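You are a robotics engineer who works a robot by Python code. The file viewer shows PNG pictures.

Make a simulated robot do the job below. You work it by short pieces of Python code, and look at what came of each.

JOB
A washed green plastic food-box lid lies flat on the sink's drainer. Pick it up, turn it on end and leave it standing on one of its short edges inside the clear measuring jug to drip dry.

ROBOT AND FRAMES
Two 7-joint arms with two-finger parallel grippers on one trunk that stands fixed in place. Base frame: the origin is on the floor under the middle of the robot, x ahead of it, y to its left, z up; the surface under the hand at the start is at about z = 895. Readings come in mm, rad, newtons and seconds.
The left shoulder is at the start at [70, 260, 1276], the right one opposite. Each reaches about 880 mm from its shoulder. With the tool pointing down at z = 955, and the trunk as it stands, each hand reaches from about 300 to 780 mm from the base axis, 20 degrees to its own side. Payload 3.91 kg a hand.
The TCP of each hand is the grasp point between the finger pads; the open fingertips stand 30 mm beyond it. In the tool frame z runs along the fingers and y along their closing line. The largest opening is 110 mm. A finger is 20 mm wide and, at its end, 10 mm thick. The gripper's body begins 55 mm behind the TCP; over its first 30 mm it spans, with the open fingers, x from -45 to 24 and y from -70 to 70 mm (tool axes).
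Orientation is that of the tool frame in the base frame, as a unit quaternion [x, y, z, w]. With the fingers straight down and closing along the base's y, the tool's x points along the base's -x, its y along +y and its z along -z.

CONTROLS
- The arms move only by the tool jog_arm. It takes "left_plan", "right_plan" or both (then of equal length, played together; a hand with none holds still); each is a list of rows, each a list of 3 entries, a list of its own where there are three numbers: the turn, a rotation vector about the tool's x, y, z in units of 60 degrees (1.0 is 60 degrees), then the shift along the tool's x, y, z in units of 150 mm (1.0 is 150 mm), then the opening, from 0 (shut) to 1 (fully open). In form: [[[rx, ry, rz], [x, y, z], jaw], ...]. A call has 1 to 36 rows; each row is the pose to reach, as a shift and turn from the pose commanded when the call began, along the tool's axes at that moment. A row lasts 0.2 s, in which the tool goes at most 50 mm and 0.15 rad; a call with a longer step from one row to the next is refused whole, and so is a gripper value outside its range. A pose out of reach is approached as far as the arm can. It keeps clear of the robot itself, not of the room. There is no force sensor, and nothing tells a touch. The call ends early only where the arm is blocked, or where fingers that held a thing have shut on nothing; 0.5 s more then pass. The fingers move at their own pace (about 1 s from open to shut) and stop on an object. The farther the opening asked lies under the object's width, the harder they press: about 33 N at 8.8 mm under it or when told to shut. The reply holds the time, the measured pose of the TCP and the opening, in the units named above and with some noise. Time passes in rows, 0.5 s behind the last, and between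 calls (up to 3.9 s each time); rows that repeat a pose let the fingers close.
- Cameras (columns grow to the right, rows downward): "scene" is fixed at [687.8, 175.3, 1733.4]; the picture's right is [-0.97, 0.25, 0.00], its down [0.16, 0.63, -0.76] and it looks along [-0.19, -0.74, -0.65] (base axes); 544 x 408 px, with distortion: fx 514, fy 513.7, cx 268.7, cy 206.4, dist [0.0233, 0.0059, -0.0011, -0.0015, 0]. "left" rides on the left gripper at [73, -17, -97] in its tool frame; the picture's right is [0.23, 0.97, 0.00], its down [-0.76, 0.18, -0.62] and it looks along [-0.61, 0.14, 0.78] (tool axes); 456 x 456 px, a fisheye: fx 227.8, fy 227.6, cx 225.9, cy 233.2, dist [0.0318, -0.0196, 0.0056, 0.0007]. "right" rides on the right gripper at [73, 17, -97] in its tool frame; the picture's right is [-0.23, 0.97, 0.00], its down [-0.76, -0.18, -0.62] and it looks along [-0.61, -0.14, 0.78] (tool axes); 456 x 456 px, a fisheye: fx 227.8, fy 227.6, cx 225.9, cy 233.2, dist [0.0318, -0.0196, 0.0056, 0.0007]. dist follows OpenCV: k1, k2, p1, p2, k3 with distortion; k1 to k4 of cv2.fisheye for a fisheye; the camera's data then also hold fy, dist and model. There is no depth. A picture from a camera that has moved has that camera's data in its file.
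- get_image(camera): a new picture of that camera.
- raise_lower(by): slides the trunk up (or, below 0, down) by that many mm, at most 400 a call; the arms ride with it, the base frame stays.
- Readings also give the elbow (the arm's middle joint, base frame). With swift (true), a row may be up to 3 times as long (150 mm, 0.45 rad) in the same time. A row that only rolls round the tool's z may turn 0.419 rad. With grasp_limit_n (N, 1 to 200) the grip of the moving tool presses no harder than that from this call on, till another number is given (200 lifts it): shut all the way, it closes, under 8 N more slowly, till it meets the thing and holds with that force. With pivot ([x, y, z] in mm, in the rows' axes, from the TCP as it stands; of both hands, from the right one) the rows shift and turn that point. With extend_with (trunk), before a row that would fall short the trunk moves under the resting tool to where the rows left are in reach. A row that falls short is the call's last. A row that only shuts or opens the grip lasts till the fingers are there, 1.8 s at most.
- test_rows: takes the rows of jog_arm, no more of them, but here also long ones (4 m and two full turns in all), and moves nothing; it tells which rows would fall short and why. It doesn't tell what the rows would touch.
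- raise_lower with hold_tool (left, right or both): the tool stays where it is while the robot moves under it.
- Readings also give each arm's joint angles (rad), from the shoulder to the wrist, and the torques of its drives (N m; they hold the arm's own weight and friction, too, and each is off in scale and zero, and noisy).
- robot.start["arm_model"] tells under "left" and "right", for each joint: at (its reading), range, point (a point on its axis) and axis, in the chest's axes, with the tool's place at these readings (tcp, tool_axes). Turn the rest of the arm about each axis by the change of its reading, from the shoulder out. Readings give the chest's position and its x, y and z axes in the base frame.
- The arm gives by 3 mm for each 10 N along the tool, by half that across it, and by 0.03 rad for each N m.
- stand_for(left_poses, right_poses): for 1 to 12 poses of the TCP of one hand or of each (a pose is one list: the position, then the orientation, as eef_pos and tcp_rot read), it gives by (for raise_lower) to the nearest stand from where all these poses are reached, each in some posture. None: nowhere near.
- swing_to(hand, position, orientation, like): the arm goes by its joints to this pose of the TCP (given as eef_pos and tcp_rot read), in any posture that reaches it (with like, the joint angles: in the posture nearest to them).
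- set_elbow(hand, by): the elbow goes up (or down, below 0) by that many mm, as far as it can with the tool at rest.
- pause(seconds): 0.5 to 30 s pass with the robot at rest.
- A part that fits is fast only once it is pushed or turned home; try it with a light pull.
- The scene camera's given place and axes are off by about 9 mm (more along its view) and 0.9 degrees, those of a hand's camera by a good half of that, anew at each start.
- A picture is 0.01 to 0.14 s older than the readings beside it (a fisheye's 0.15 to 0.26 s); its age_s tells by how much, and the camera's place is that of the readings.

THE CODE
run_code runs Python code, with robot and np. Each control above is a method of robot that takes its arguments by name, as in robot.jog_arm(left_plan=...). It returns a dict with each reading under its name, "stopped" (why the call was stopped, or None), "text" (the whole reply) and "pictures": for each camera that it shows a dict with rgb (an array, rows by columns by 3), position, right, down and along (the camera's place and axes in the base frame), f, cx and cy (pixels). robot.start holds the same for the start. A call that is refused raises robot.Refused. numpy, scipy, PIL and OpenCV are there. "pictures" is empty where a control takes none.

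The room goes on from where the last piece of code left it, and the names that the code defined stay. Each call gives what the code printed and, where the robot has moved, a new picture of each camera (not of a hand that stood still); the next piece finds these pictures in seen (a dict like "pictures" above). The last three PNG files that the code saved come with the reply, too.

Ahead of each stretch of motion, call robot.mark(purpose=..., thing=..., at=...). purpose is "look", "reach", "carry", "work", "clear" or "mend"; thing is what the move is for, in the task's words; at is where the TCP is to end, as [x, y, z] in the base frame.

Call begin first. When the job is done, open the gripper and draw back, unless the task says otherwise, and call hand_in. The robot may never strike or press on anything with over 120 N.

Request:
begin()

```text
The code runs in /workdir/runs/start0.
time_s: 0.0
left_eef_pos: [454.6, -57.1, 1285.0]
left_tcp_rot: [-0.001, 1.0, 0.0, 0.0]
left_gripper_width: 110.0
left_joint angles: [2.644, -0.229, -2.276, 1.532, -0.499, 1.061, -2.723]
left_joint torques: [14.55, 8.34, 2.07, -6.82, -0.06, 0.1, -0.02]
left_elbow: [259.6, 150.8, 1584.3]
right_eef_pos: [314.9, -488.6, 1316.8]
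right_tcp_rot: [-0.001, 1.0, 0.0, 0.0]
right_gripper_width: 110.2
right_joint angles: [0.126, 2.367, 0.202, 2.025, -1.459, 0.852, 2.108]
right_joint torques: [6.23, 11.88, 8.12, -3.56, -0.1, 0.14, 0.06]
right_elbow: [67.4, -519.7, 1550.3]
trunk travel left (down, up): [-786.0, 154.0]
chest position: [-0.6, -0.1, 1276.6]
chest axes: [[1.0, 0.0, -0.0001], [0.0, 1.0, 0.0003], [0.0001, -0.0003, 1.0]]
at 0 s; pictures: scene, right, left
```

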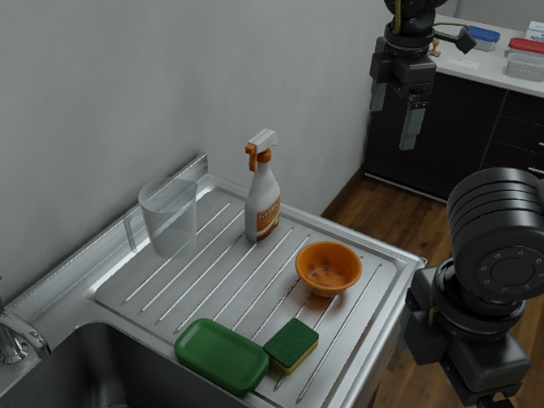

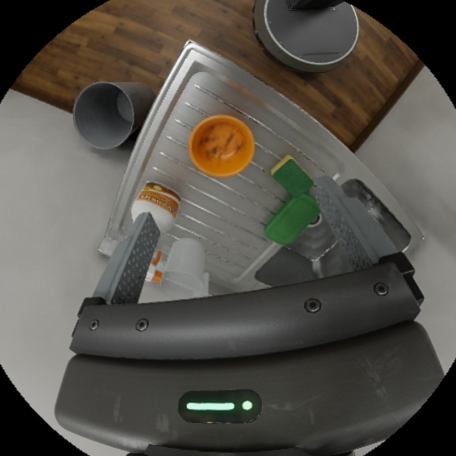

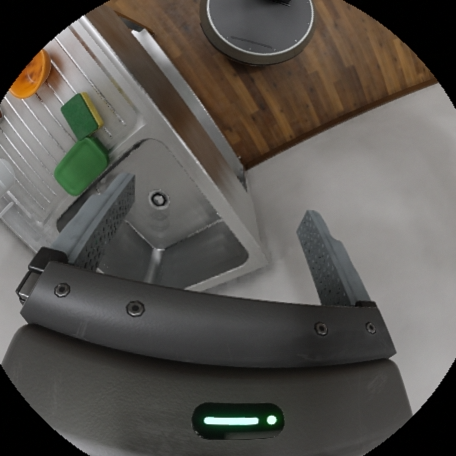

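```python
from PIL import Image
import cv2
print(robot.start.keys())
print(robot.start['arm_model'])
P0=robot.start['pictures']
for k,p in P0.items():
    print(k,{a:b for a,b in p.items() if a!='rgb'})
    Image.fromarray(p['rgb']).resize((p['rgb'].shape[1]*3,p['rgb'].shape[0]*3),Image.LANCZOS).save(k+'.png')
```

```text
dict_keys(['stopped', 'text', 'time_s', 'left_eef_pos', 'left_tcp_rot', 'left_gripper_width', 'left_joint angles', 'left_joint torques', 'left_elbow', 'right_eef_pos', 'right_tcp_rot', 'right_gripper_width', 'right_joint angles', 'right_joint torques', 'right_elbow', 'trunk travel left (down, up)', 'chest position', 'chest axes', 'pictures', 'arm_model'])
{'left': {'at': [2.6447, -0.22916, -2.27608, 1.53275, -0.49969, 1.06151, -2.72184], 'range': [[-1.15192, 2.96706], [-0.40143, 2.56563], [-2.56563, 2.56563], [0.03491, 2.51327], [-1.46608, 1.46608], [-2.00713, 2.00713], [-3.00197, 3.00197]], 'point': [[69.9, 188.1, 0.0], [69.9, 260.5, 0.0], [122.6, 234.7, 97.2], [260.6, 151.6, 309.7], [391.6, -28.5, 237.5], [453.4, -56.1, 199.7], [453.4, -56.1, 144.7]], 'axis': [[0.0, -1.0, 0.0003], [-0.8791, 0.0001, 0.4766], [-0.4642, 0.2269, -0.8562], [0.7395, 0.6313, -0.2336], [-0.4453, 0.1985, -0.8731], [0.4072, 0.9133, 0.0], [0.0, 0.0001, 1.0]], 'slides': [False, False, False, False, False, False, False], 'tcp': [453.4, -56.1, 9.7], 'tool_axes': [[-1.0, -0.0003, 0.0], [-0.0003, 1.0, -0.0001], [0.0, -0.0001, -1.0]]}, 'right': {'at': [0.12566, 2.36614, 0.20298, 2.02388, -1.4584, 0.8512, 2.10766], 'range': [[-1.15192, 2.96706], [-0.40143, 2.56563], [-2.56563, 2.56563], [0.03491, 2.51327], [-1.46608, 1.46608], [-2.00713, 2.00713], [-3.00197, 3.00197]], 'point': [[69.9, -187.5, 0.1], [69.9, -259.8, 0.1], [59.7, -339.3, 80.6], [65.5, -520.2, 276.4], [284.2, -436.6, 282.6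], [314.0, -486.7, 231.5], [314.0, -486.7, 176.5]], 'axis': [[0.0, -1.0, 0.0003], [-0.9921, 0.0, -0.1255], [-0.0896, -0.6999, 0.7086], [-0.286, 0.6996, 0.6548], [0.337, -0.5663, 0.7522], [0.8593, 0.5115, 0.0001], [0.0001, -0.0001, -1.0]], 'slides': [False, False, False, False, False, False, False], 'tcp': [314.0, -486.7, 41.5], 'tool_axes': [[-1.0, -0.0001, -0.0001], [-0.0001, 1.0, -0.0001], [0.0001, -0.0001, -1.0]]}}
scene {'position': array([ 687.8,  175.3, 1733.4]), 'right': array([-0.9688,  0.248 ,  0.    ]), 'down': array([ 0.161 ,  0.6289, -0.7606]), 'along': array([-0.1887, -0.7368, -0.6492]), 'f': 514.0, 'cx': 268.7, 'cy': 206.4, 'fy': 513.7, 'dist': array([ 0.0233,  0.0059, -0.0011, -0.0015,  0.    ]), 'model': 'radial', 'age_s': 0.054}
right {'position': array([ 241.1, -469.4, 1414.1]), 'right': array([0.2271, 0.9739, 0.0022]), 'down': array([ 0.7612, -0.179 ,  0.6233]), 'along': array([ 0.6074, -0.1399, -0.782 ]), 'f': 227.8, 'cx': 225.9, 'cy': 233.2, 'fy': 227.6, 'dist': array([ 0.0318, -0.0196,  0.0056,  0.0007]), 'model': 'fisheye', 'age_s': 0.164}
left {'position': array([ 381.8,  -73.6, 1382.2]), 'right': array([-2.288e-01,  9.735e-01,  1.000e-04]), 'down': array([0.7618, 0.1789, 0.6226]), 'along': array([ 0.6061,  0.1425, -0.7825]), 'f': 227.8, 'cx': 225.9, 'cy': 233.2, 'fy': 227.6, 'dist': array([ 0.0318, -0.0196,  0.0056,  0.0007]), 'model': 'fisheye', 'age_s': 0.164}
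at 0 s; pictures: scene.png, right.png, left.png
```

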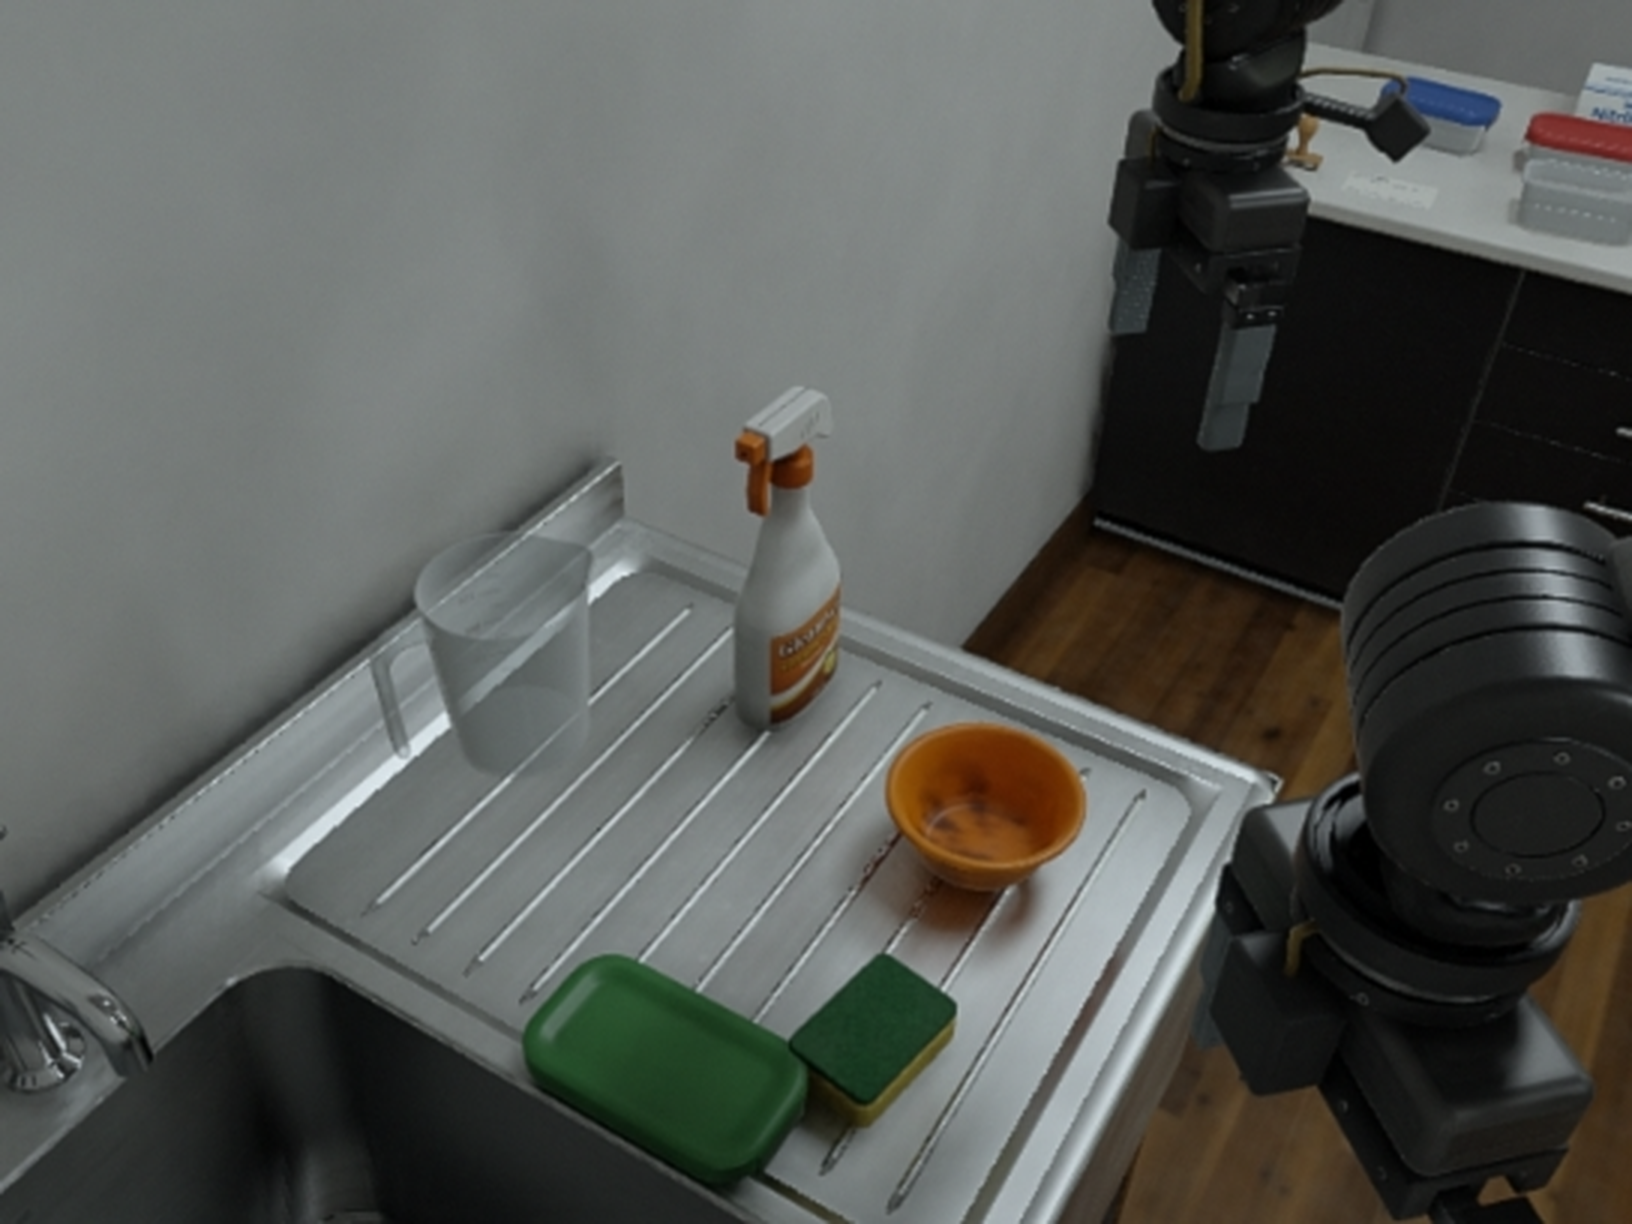

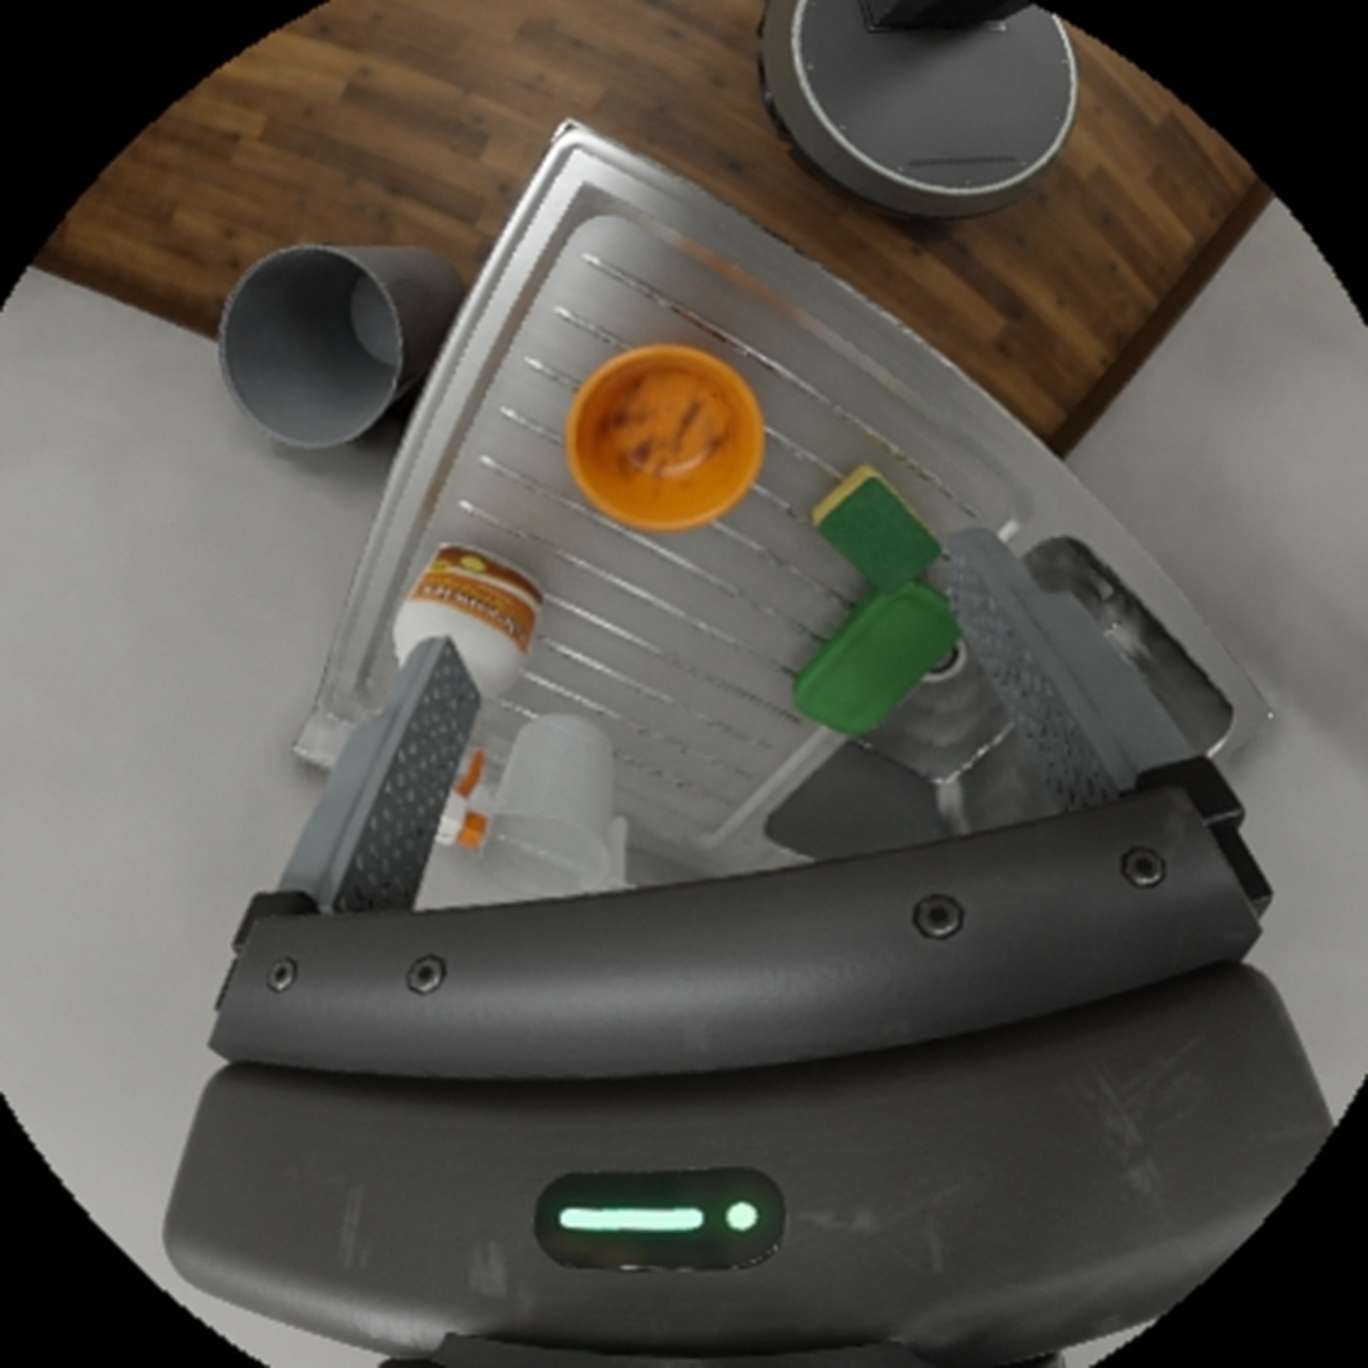

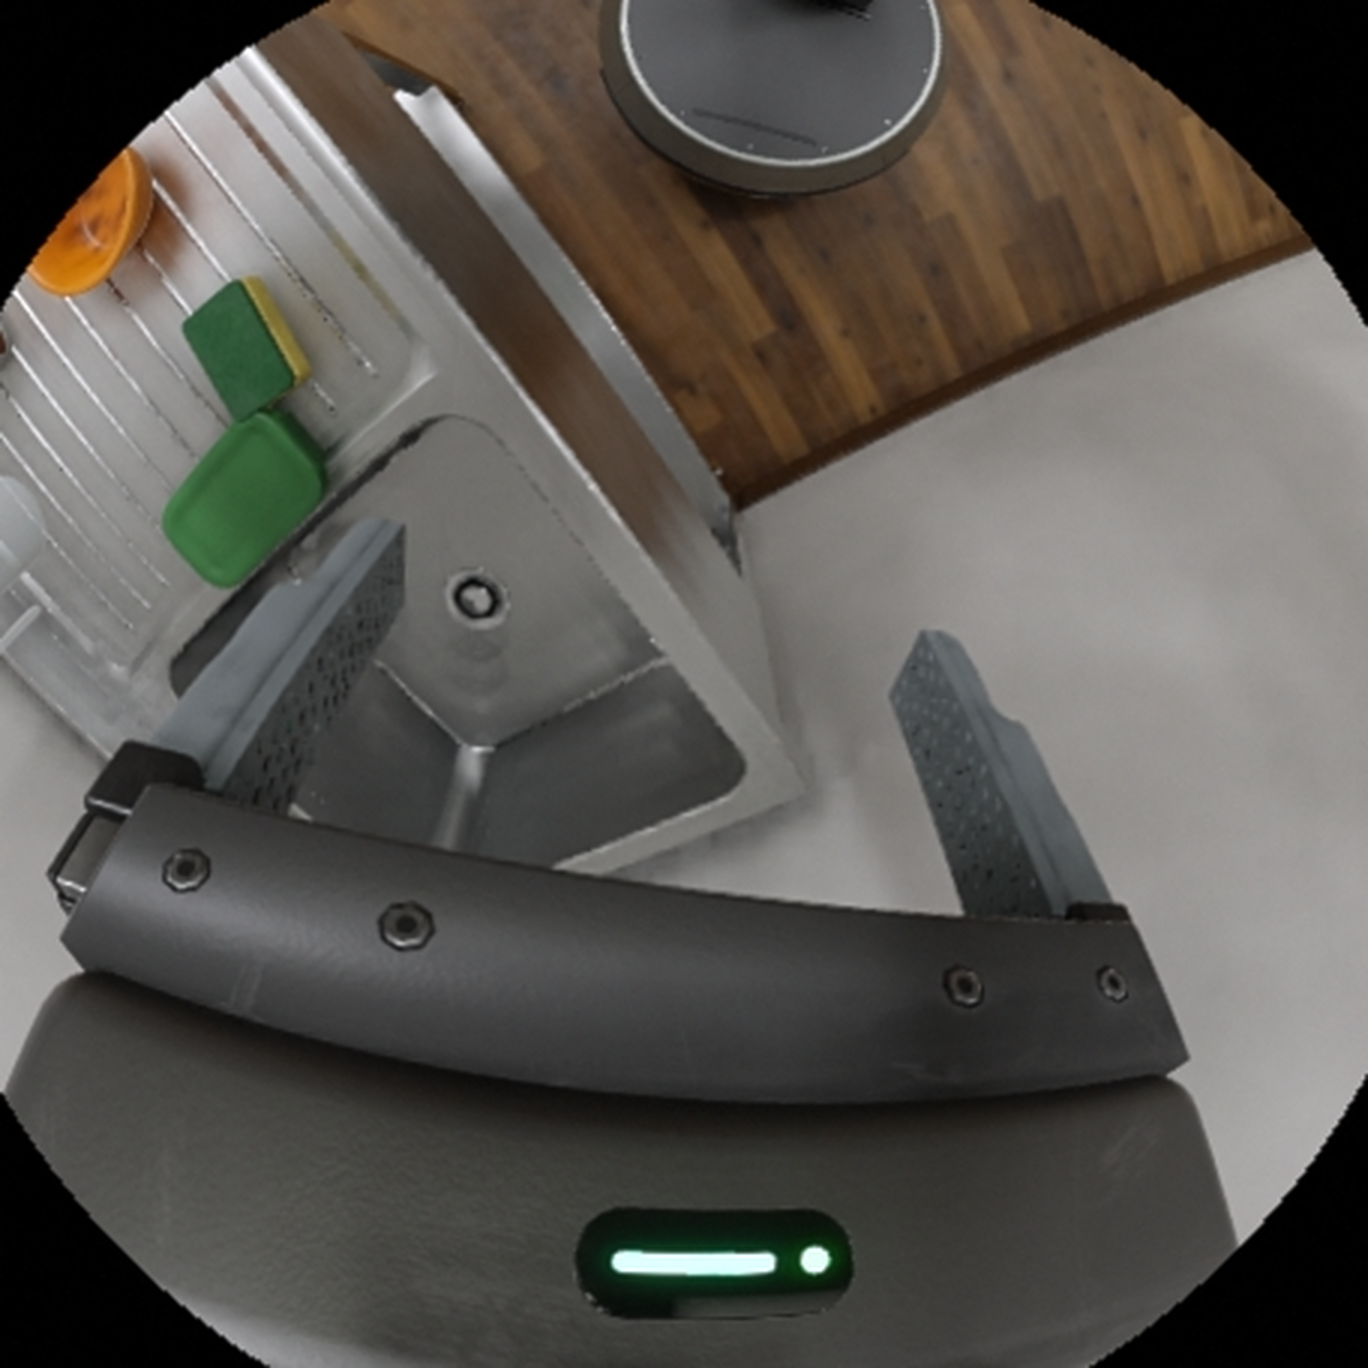

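```python
from scipy.spatial.transform import Rotation as Rot
from scipy.optimize import least_squares
def K(p): return np.array([[p['f'],0,p['cx']],[0,p['fy'],p['cy']],[0,0,1.]])
def RC(p):
    M=np.array([p['right'],p['down'],p['along']],float).T
    u,s,vt=np.linalg.svd(M); return u@vt
def ray(p,uv):
    uv=np.array(uv,float).reshape(-1,1,2)
    if p['model']=='fisheye':
        x=(uv[:,0,0]-p['cx'])/p['f']; y=(uv[:,0,1]-p['cy'])/p['fy']
        td=np.hypot(x,y); t=td.copy(); k=p['dist']
        for i in range(30): t=td/(1+k[0]*t**2+k[1]*t**4+k[2]*t**6+k[3]*t**8)
        d=np.c_[np.sin(t)*x/np.maximum(td,1e-9),np.sin(t)*y/np.maximum(td,1e-9),np.cos(t)]
    else:
        n=cv2.undistortPoints(uv,K(p),np.array(p['dist'],float)).reshape(-1,2)
        d=np.c_[n,np.ones(len(n))]; d/=np.linalg.norm(d,axis=1)[:,None]
    return d@RC(p).T
def proj(p,X):
    X=np.array(X,float).reshape(-1,3)
    c=(X-np.array(p['position']))@RC(p)
    if p['model']=='fisheye':
        r=np.hypot(c[:,0],c[:,1]); t=np.arctan2(r,c[:,2]); k=p['dist']
        td=t*(1+k[0]*t**2+k[1]*t**4+k[2]*t**6+k[3]*t**8)
        return np.c_[p['cx']+p['f']*td*c[:,0]/np.maximum(r,1e-9),p['cy']+p['fy']*td*c[:,1]/np.maximum(r,1e-9)]
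    x=c[:,0]/c[:,2]; y=c[:,1]/c[:,2]; k1,k2,p1,p2,k3=p['dist']; r2=x*x+y*y
    f=1+k1*r2+k2*r2**2+k3*r2**3
    return np.c_[p['cx']+p['f']*(x*f+2*p1*x*y+p2*(r2+2*x*x)),p['cy']+p['fy']*(y*f+p1*(r2+2*y*y)+2*p2*x*y)]
def onz(p,uv,z):
    d=ray(p,uv); o=np.array(p['position']); return o+d*((z-o[2])/d[:,2])[:,None]
def tri(obs):
    A=np.zeros((3,3)); b=np.zeros(3)
    for p,uv in obs:
        d=ray(p,uv)[0]; M=np.eye(3)-np.outer(d,d); A+=M; b+=M@np.array(p['position'])
    X=np.linalg.solve(A,b)
    return X.round(1),[ (proj(p,X)[0]-np.array(uv)).round(1) for p,uv in obs]
def avg(cam,n=8):
    ps=[robot.get_image(camera=cam)['pictures'][cam] for i in range(n)]
    p=dict(ps[-1]); p['rgb']=np.mean([q['rgb'].astype(float) for q in ps],0).clip(0,255).astype(np.uint8)
    for k in ['position','right','down','along']: p[k]=np.mean([q[k] for q in ps],0)
    return p
def crop(p,box,s,name,pts=None,gain=1.0,lines=None,grid=True):
    x0,y0,x1,y1=box
    im=(p['rgb'][y0:y1,x0:x1].astype(float)*gain).clip(0,255).astype(np.uint8)
    im=cv2.resize(im,None,fx=s,fy=s,interpolation=cv2.INTER_CUBIC)
    f=lambda q:(int(round((q[0]-x0+.5)*s-.5)),int(round((q[1]-y0+.5)*s-.5)))
    if grid:
        for x in range((x0//10+1)*10,x1,10):
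            a=f((x,y0))[0]; cv2.line(im,(a,0),(a,8),(255,255,0),1); cv2.putText(im,str(x),(a-12,20),0,.4,(255,255,0),1)
        for y in range((y0//10+1)*10,y1,10):
            a=f((x0,y))[1]; cv2.line(im,(0,a),(8,a),(255,255,0),1); cv2.putText(im,str(y),(10,a+4),0,.4,(255,255,0),1)
    if pts is not None:
        for q in pts: cv2.circle(im,f(q),2,(255,0,0),-1)
    if lines is not None:
        for L in lines:
            q=proj(p,L); cv2.polylines(im,[np.array([f(a) for a in q],np.int32)],False,(255,0,255),1,cv2.LINE_AA)
    Image.fromarray(im).save(name)
A0={c:avg(c) for c in ['scene','left','right']}
S,L,R=A0['scene'],A0['left'],A0['right']
crop(S,(160,300,330,408),8,'a.png',gain=1.6)
crop(R,(250,140,340,260),10,'b.png',gain=1.4)
crop(L,(40,80,130,210),10,'c.png',gain=1.4)
```

```text
at 0 s; pictures: a.png, b.png, c.png
```

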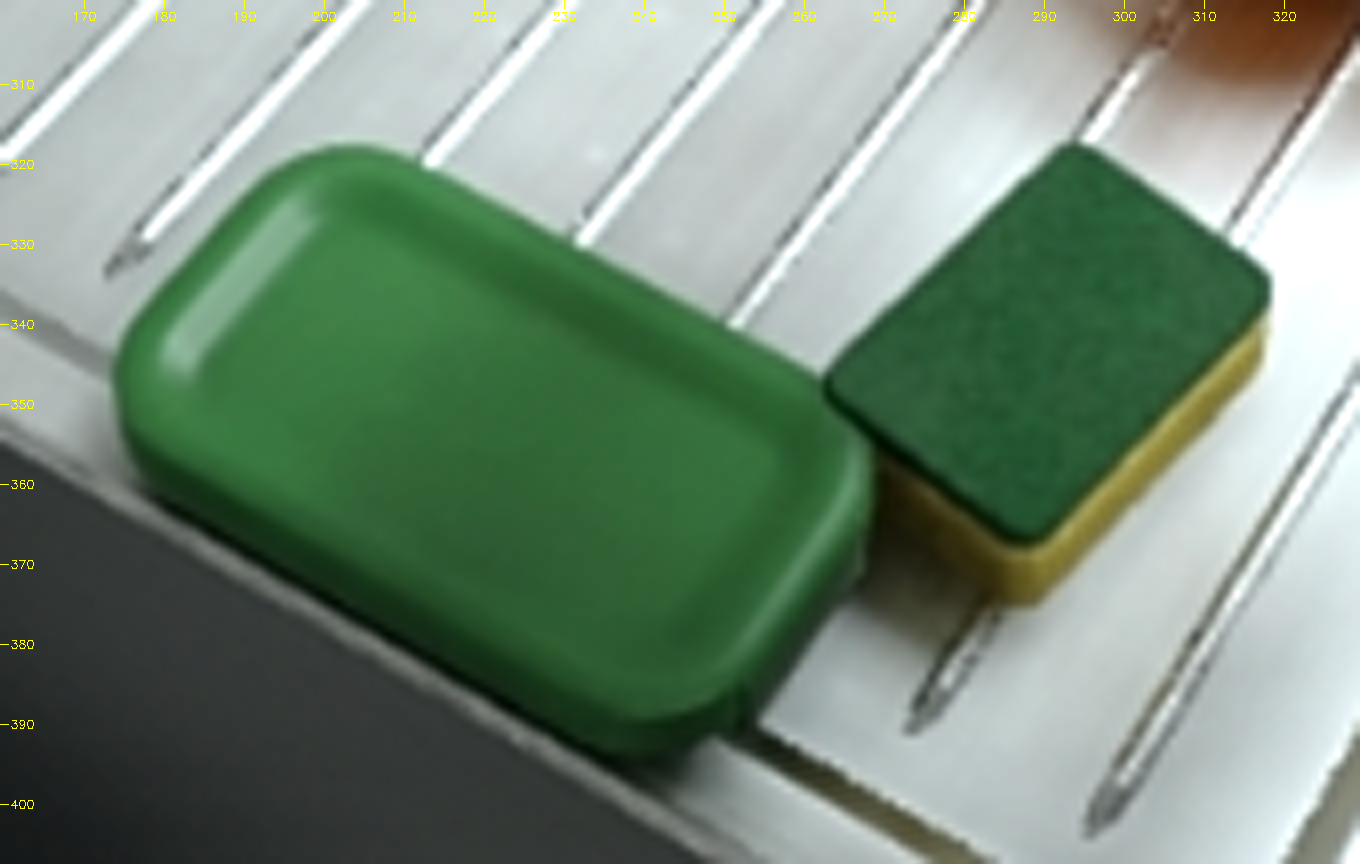

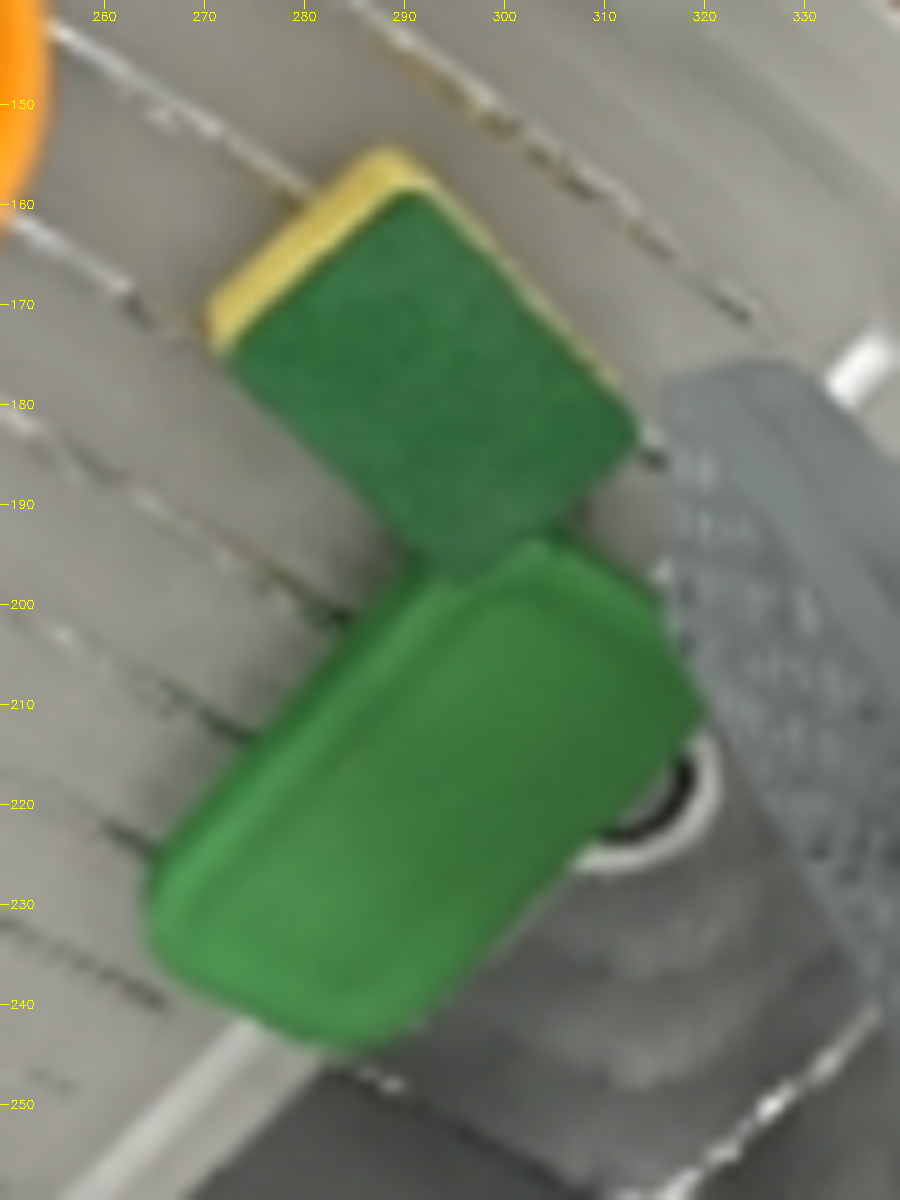

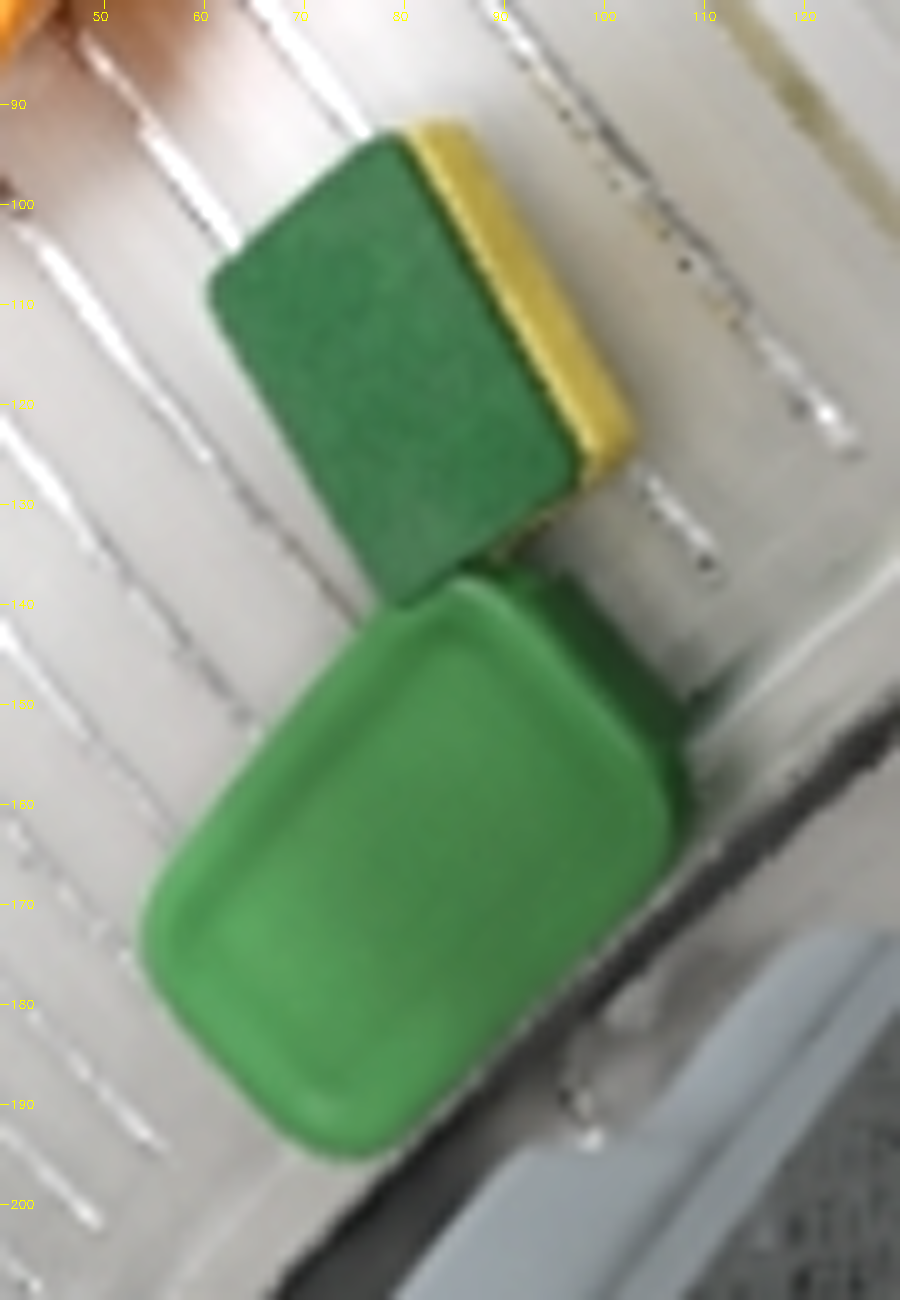

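```python
pts={
'spA':[(S,(294,317.5)),(R,(272.3,175.5)),(L,(60.5,108))],
'spB':[(S,(317.7,335.5)),(R,(290.7,158.8)),(L,(79,93))],
'spC':[(S,(287.5,366.3)),(R,(313,183)),(L,(96.5,126.5))],
'spD':[(S,(263,347)),(R,(295,197.5)),(L,(79.3,140))],
'rib10':[(S,(296,403.5)),(R,(325,171.8)),(L,(125,124.7))],
'rib9':[(S,(273.3,390.7)),(L,(111.3,137))],
'rib4':[(S,(173,334)),(R,(266.5,240)),(L,(55.7,194.7))],
'corner':[(S,(427,259.5)),(R,(189.5,40))],
'backtop':[(S,(206.5,153.5)),(R,(98,250))],
'drain':[(R,(312.5,217.5)),(L,(159,199))],
}
for k,v in pts.items(): print(k,*tri(v))
crop(S,(110,160,220,275),10,'a.png',gain=1.6)
crop(R,(140,225,225,310),12,'b.png',gain=1.4)
crop(L,(0,140,70,240),10,'c.png',gain=1.3)
```

```text
spA [ 479.8 -415.3  924.6] [array([ 3., -3.]), array([-1.5,  1.3]), array([3.4, 1.5])]
spB [ 446.9 -366.8  921.3] [array([ 3.3, -3.3]), array([-1.6,  1.2]), array([3.6, 2. ])]
spC [ 519.9 -317.   923. ] [array([ 3.8, -3.6]), array([-2. ,  1.3]), array([4.1, 2.1])]
spD [ 553.8 -365.3  922.5] [array([ 3.3, -2.5]), array([-1.7,  1.5]), array([3.3, 1.4])]
rib10 [ 518.7 -267.3  879. ] [array([ 3.1, -2.9]), array([-1.8,  1.9]), array([3.6, 0.8])]
rib9 [ 555.8 -313.   861.1] [array([-1.1, -3. ]), array([ 2.2, -0.4])]
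rib4 [ 710.1 -456.6  905.7] [array([ 3.7, -6.1]), array([-1.5,  5.7]), array([ 7.2, -3.4])]
corner [ 136.1 -522.   880.7] [array([0.4, 0.1]), array([-0.1,  0.4])]
backtop [ 568.5 -942.3  963. ] [array([0.4, 0.9]), array([-0.5,  0.7])]
drain [ 847.7 -225.1  640.3] [array([-0. ,  0.8]), array([ 0.4, -0.9])]
at 0 s; pictures: a.png, b.png, c.png
```

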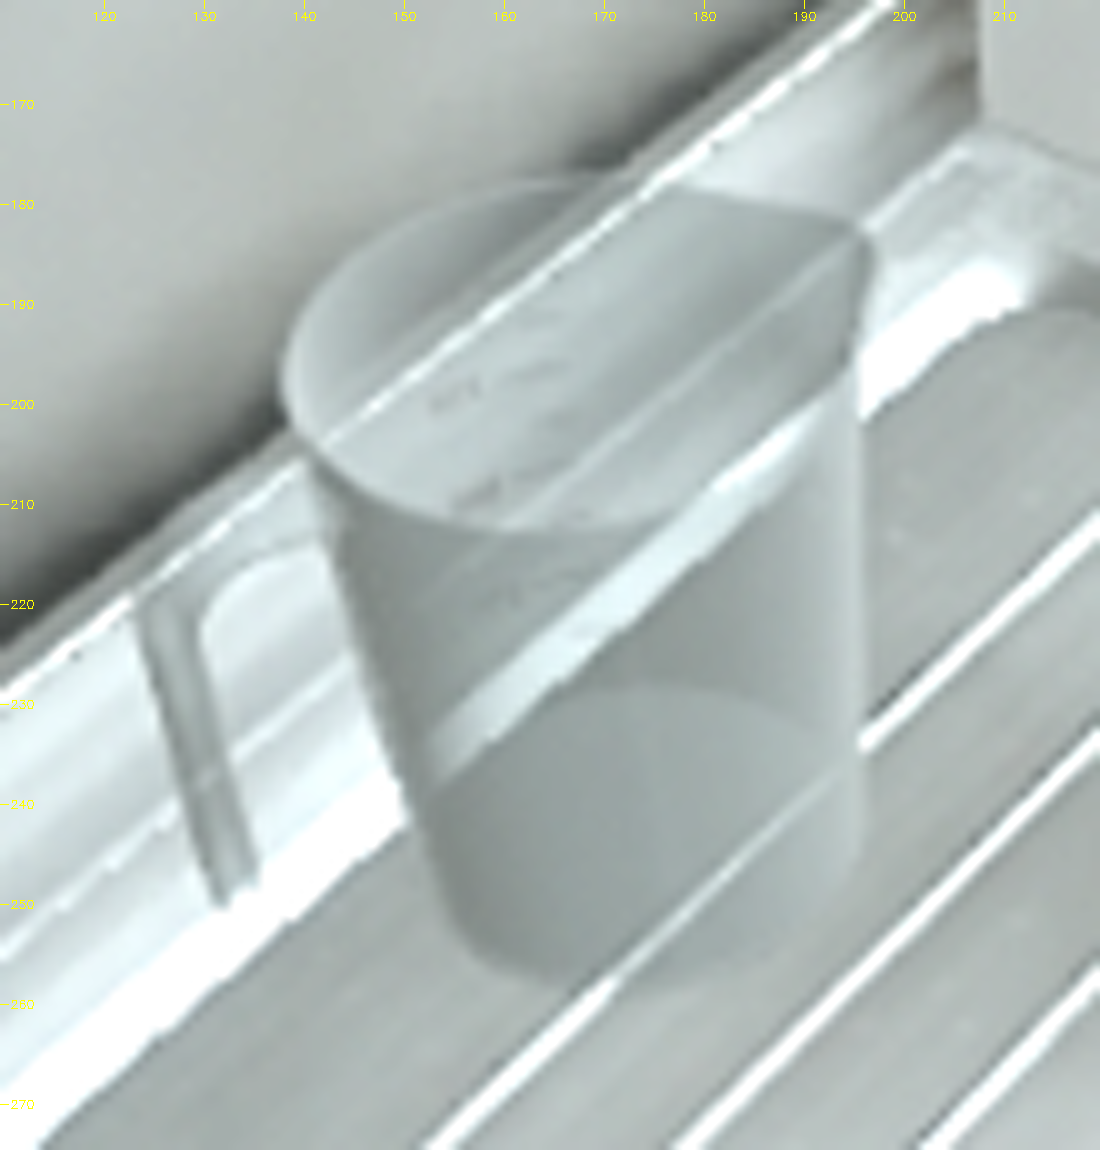

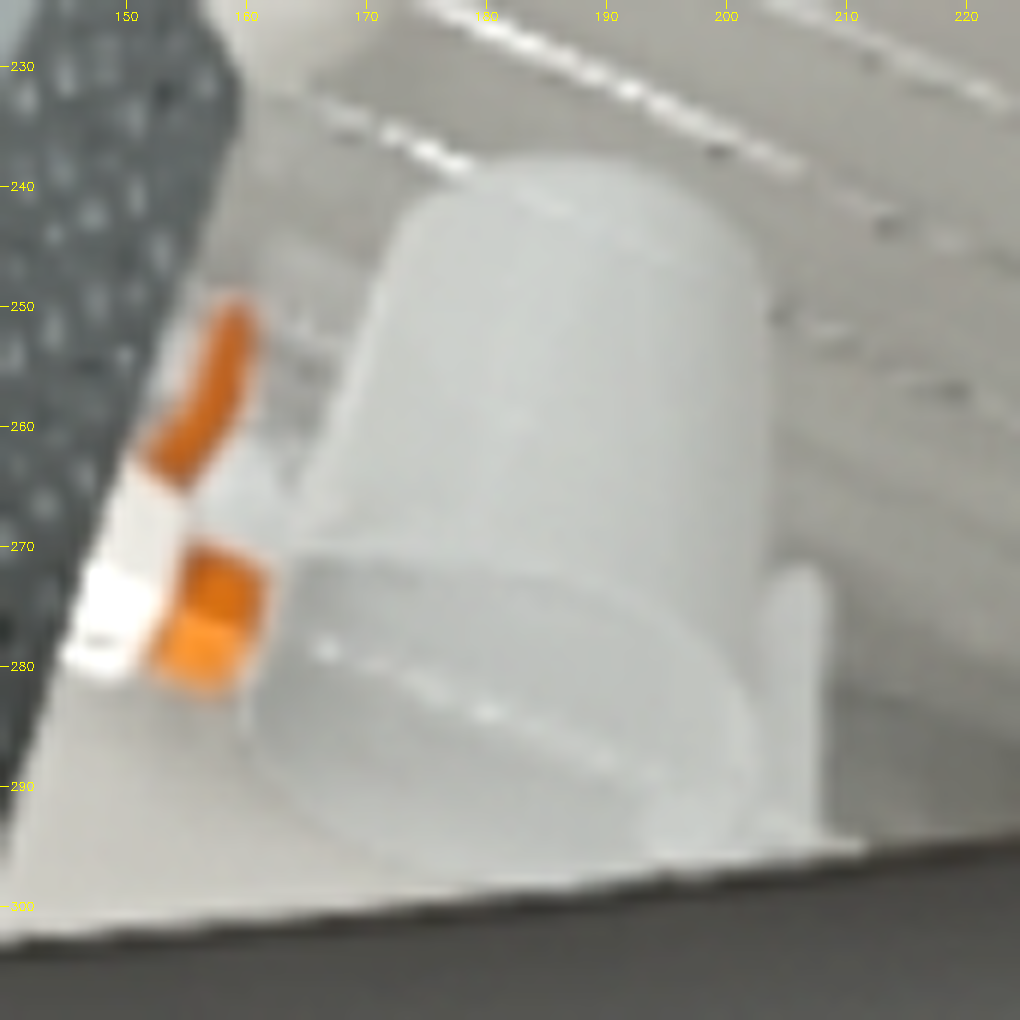

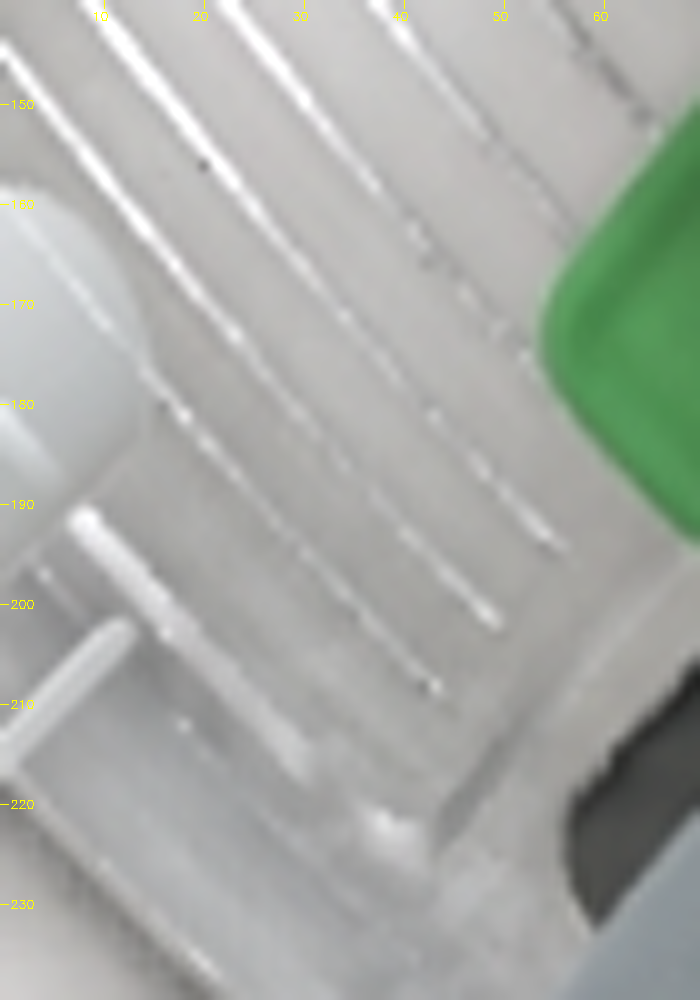

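```python
st=robot.start
def pose(r,h): return np.array(r[h+'_eef_pos'],float),Rot.from_quat(r[h+'_tcp_rot']).as_matrix()
def fingers(r,h):
    t,M=pose(r,h); w=r[h+'_gripper_width']/2; out=[]
    for s in (1,-1):
        out.append(t+np.array([[10,s*w,-50],[10,s*w,30],[-10,s*w,30],[-10,s*w,-50]])@M.T)
        out.append(t+np.array([[10,s*w,30],[10,s*(w+10),30],[-10,s*(w+10),30],[-10,s*w,30]])@M.T)
    return out
crop(S,(355,40,450,160),10,'a.png',gain=2.0,lines=fingers(st,'right'))
crop(R,(70,160,430,320),4,'b.png',gain=1.4,lines=fingers(st,'right'))
crop(L,(20,160,390,320),4,'c.png',gain=1.4,lines=fingers(st,'left'))
```

```text
at 0 s; pictures: a.png, b.png, c.png
```

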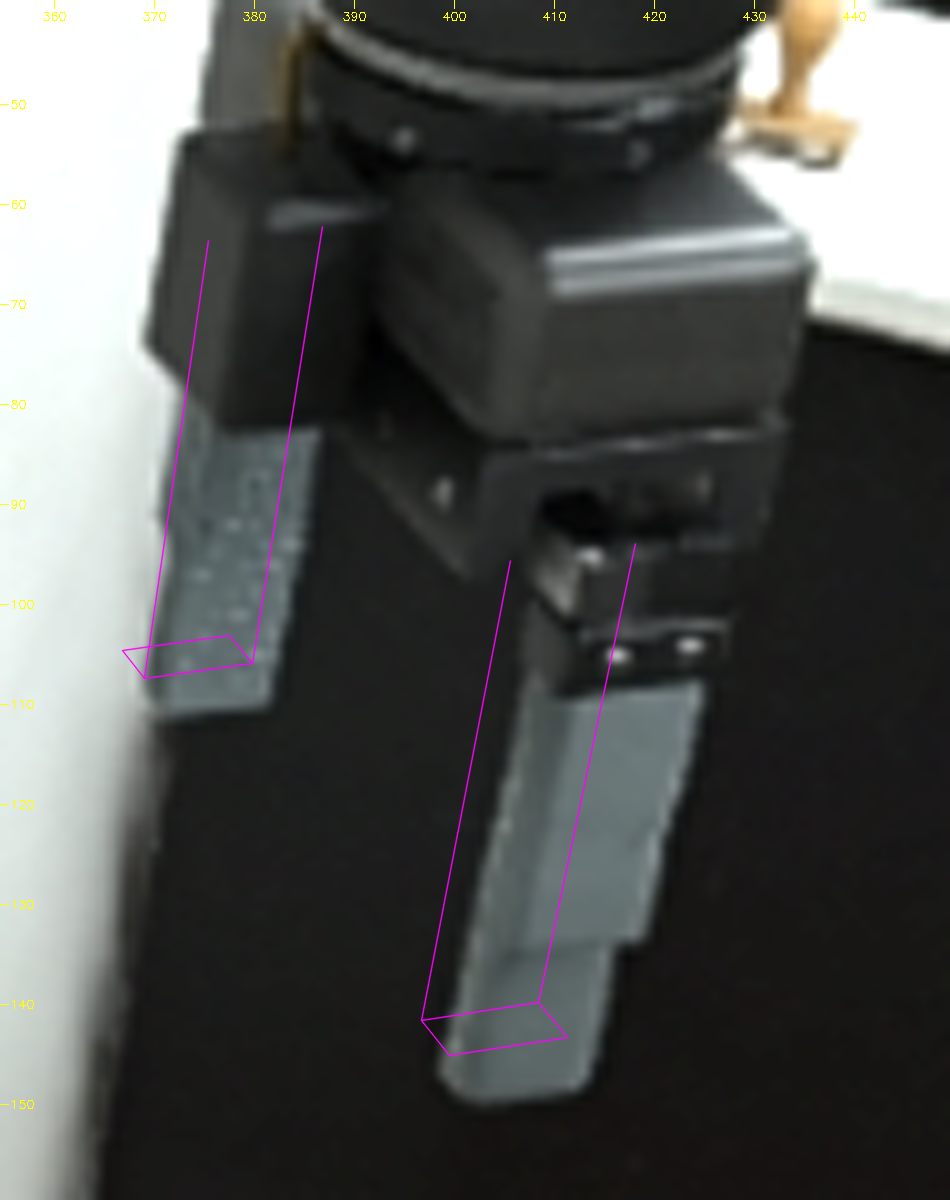

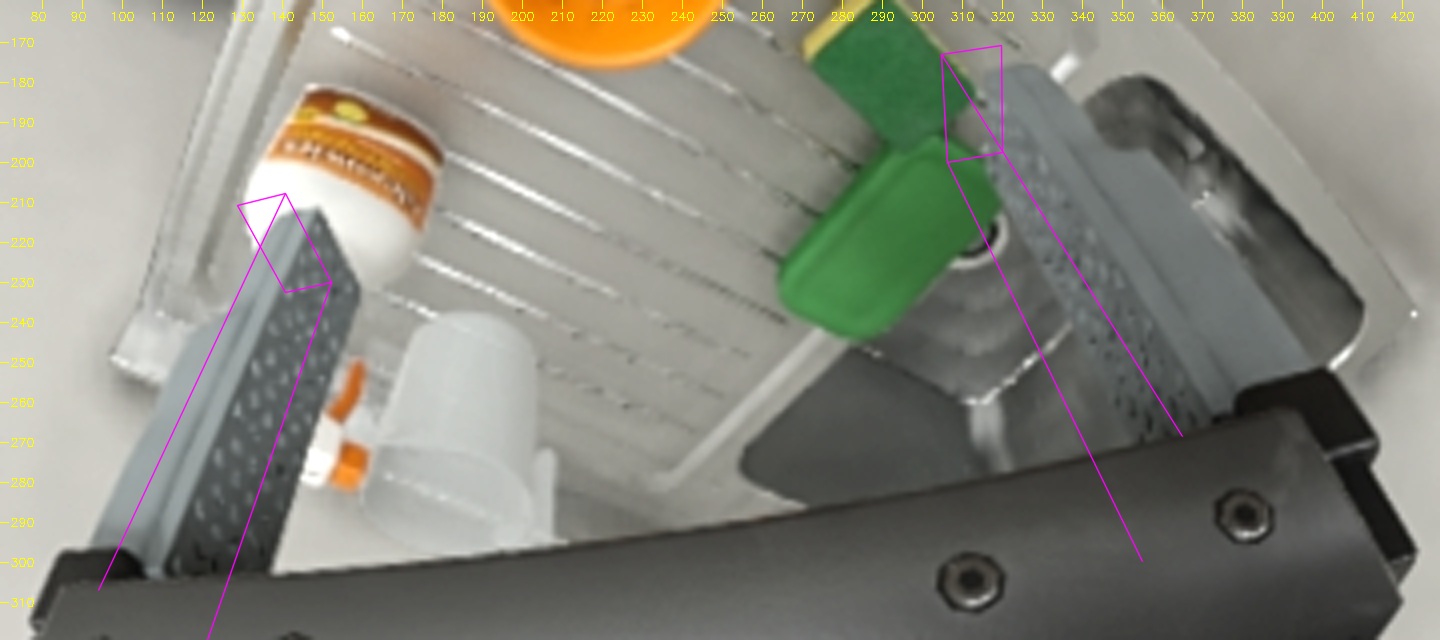

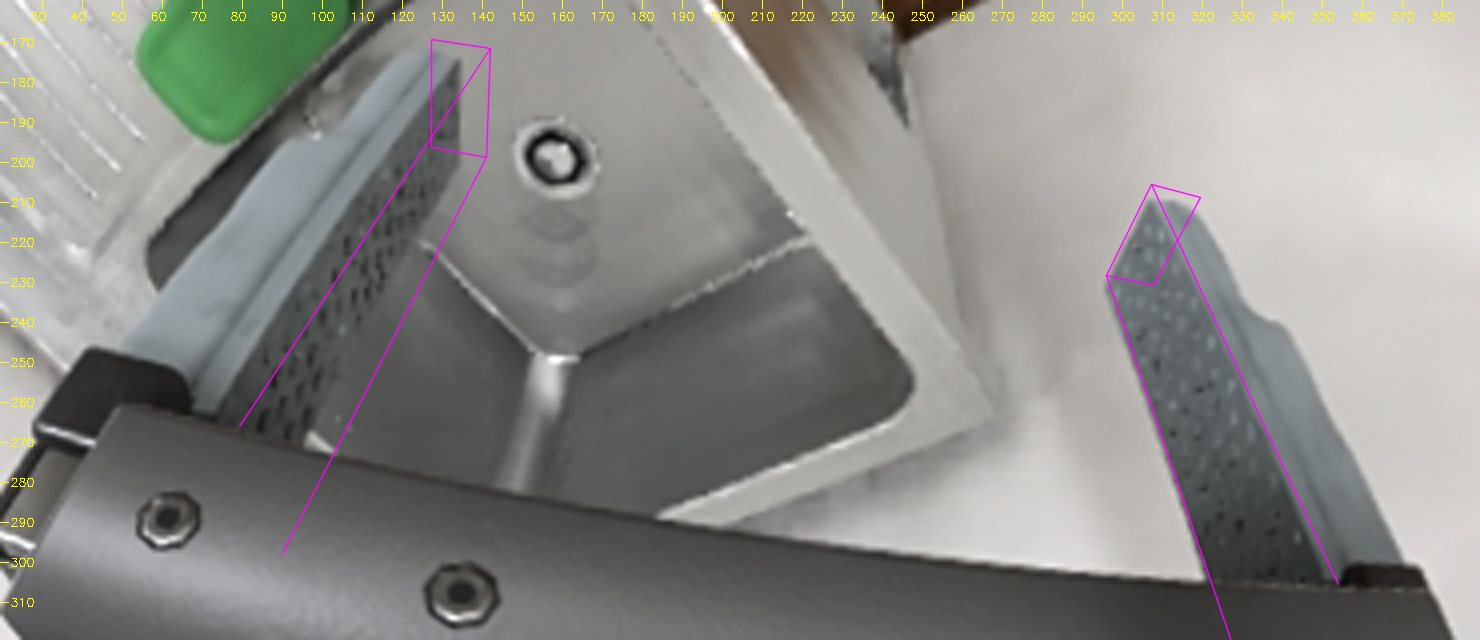

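```python
crop(S,(190,120,440,310),6,'a.png',gain=1.4)
crop(R,(90,30,290,250),6,'b.png',gain=1.3)
crop(S,(60,260,210,360),8,'c.png',gain=1.5)
```

```text
at 0 s; pictures: a.png, b.png, c.png
```

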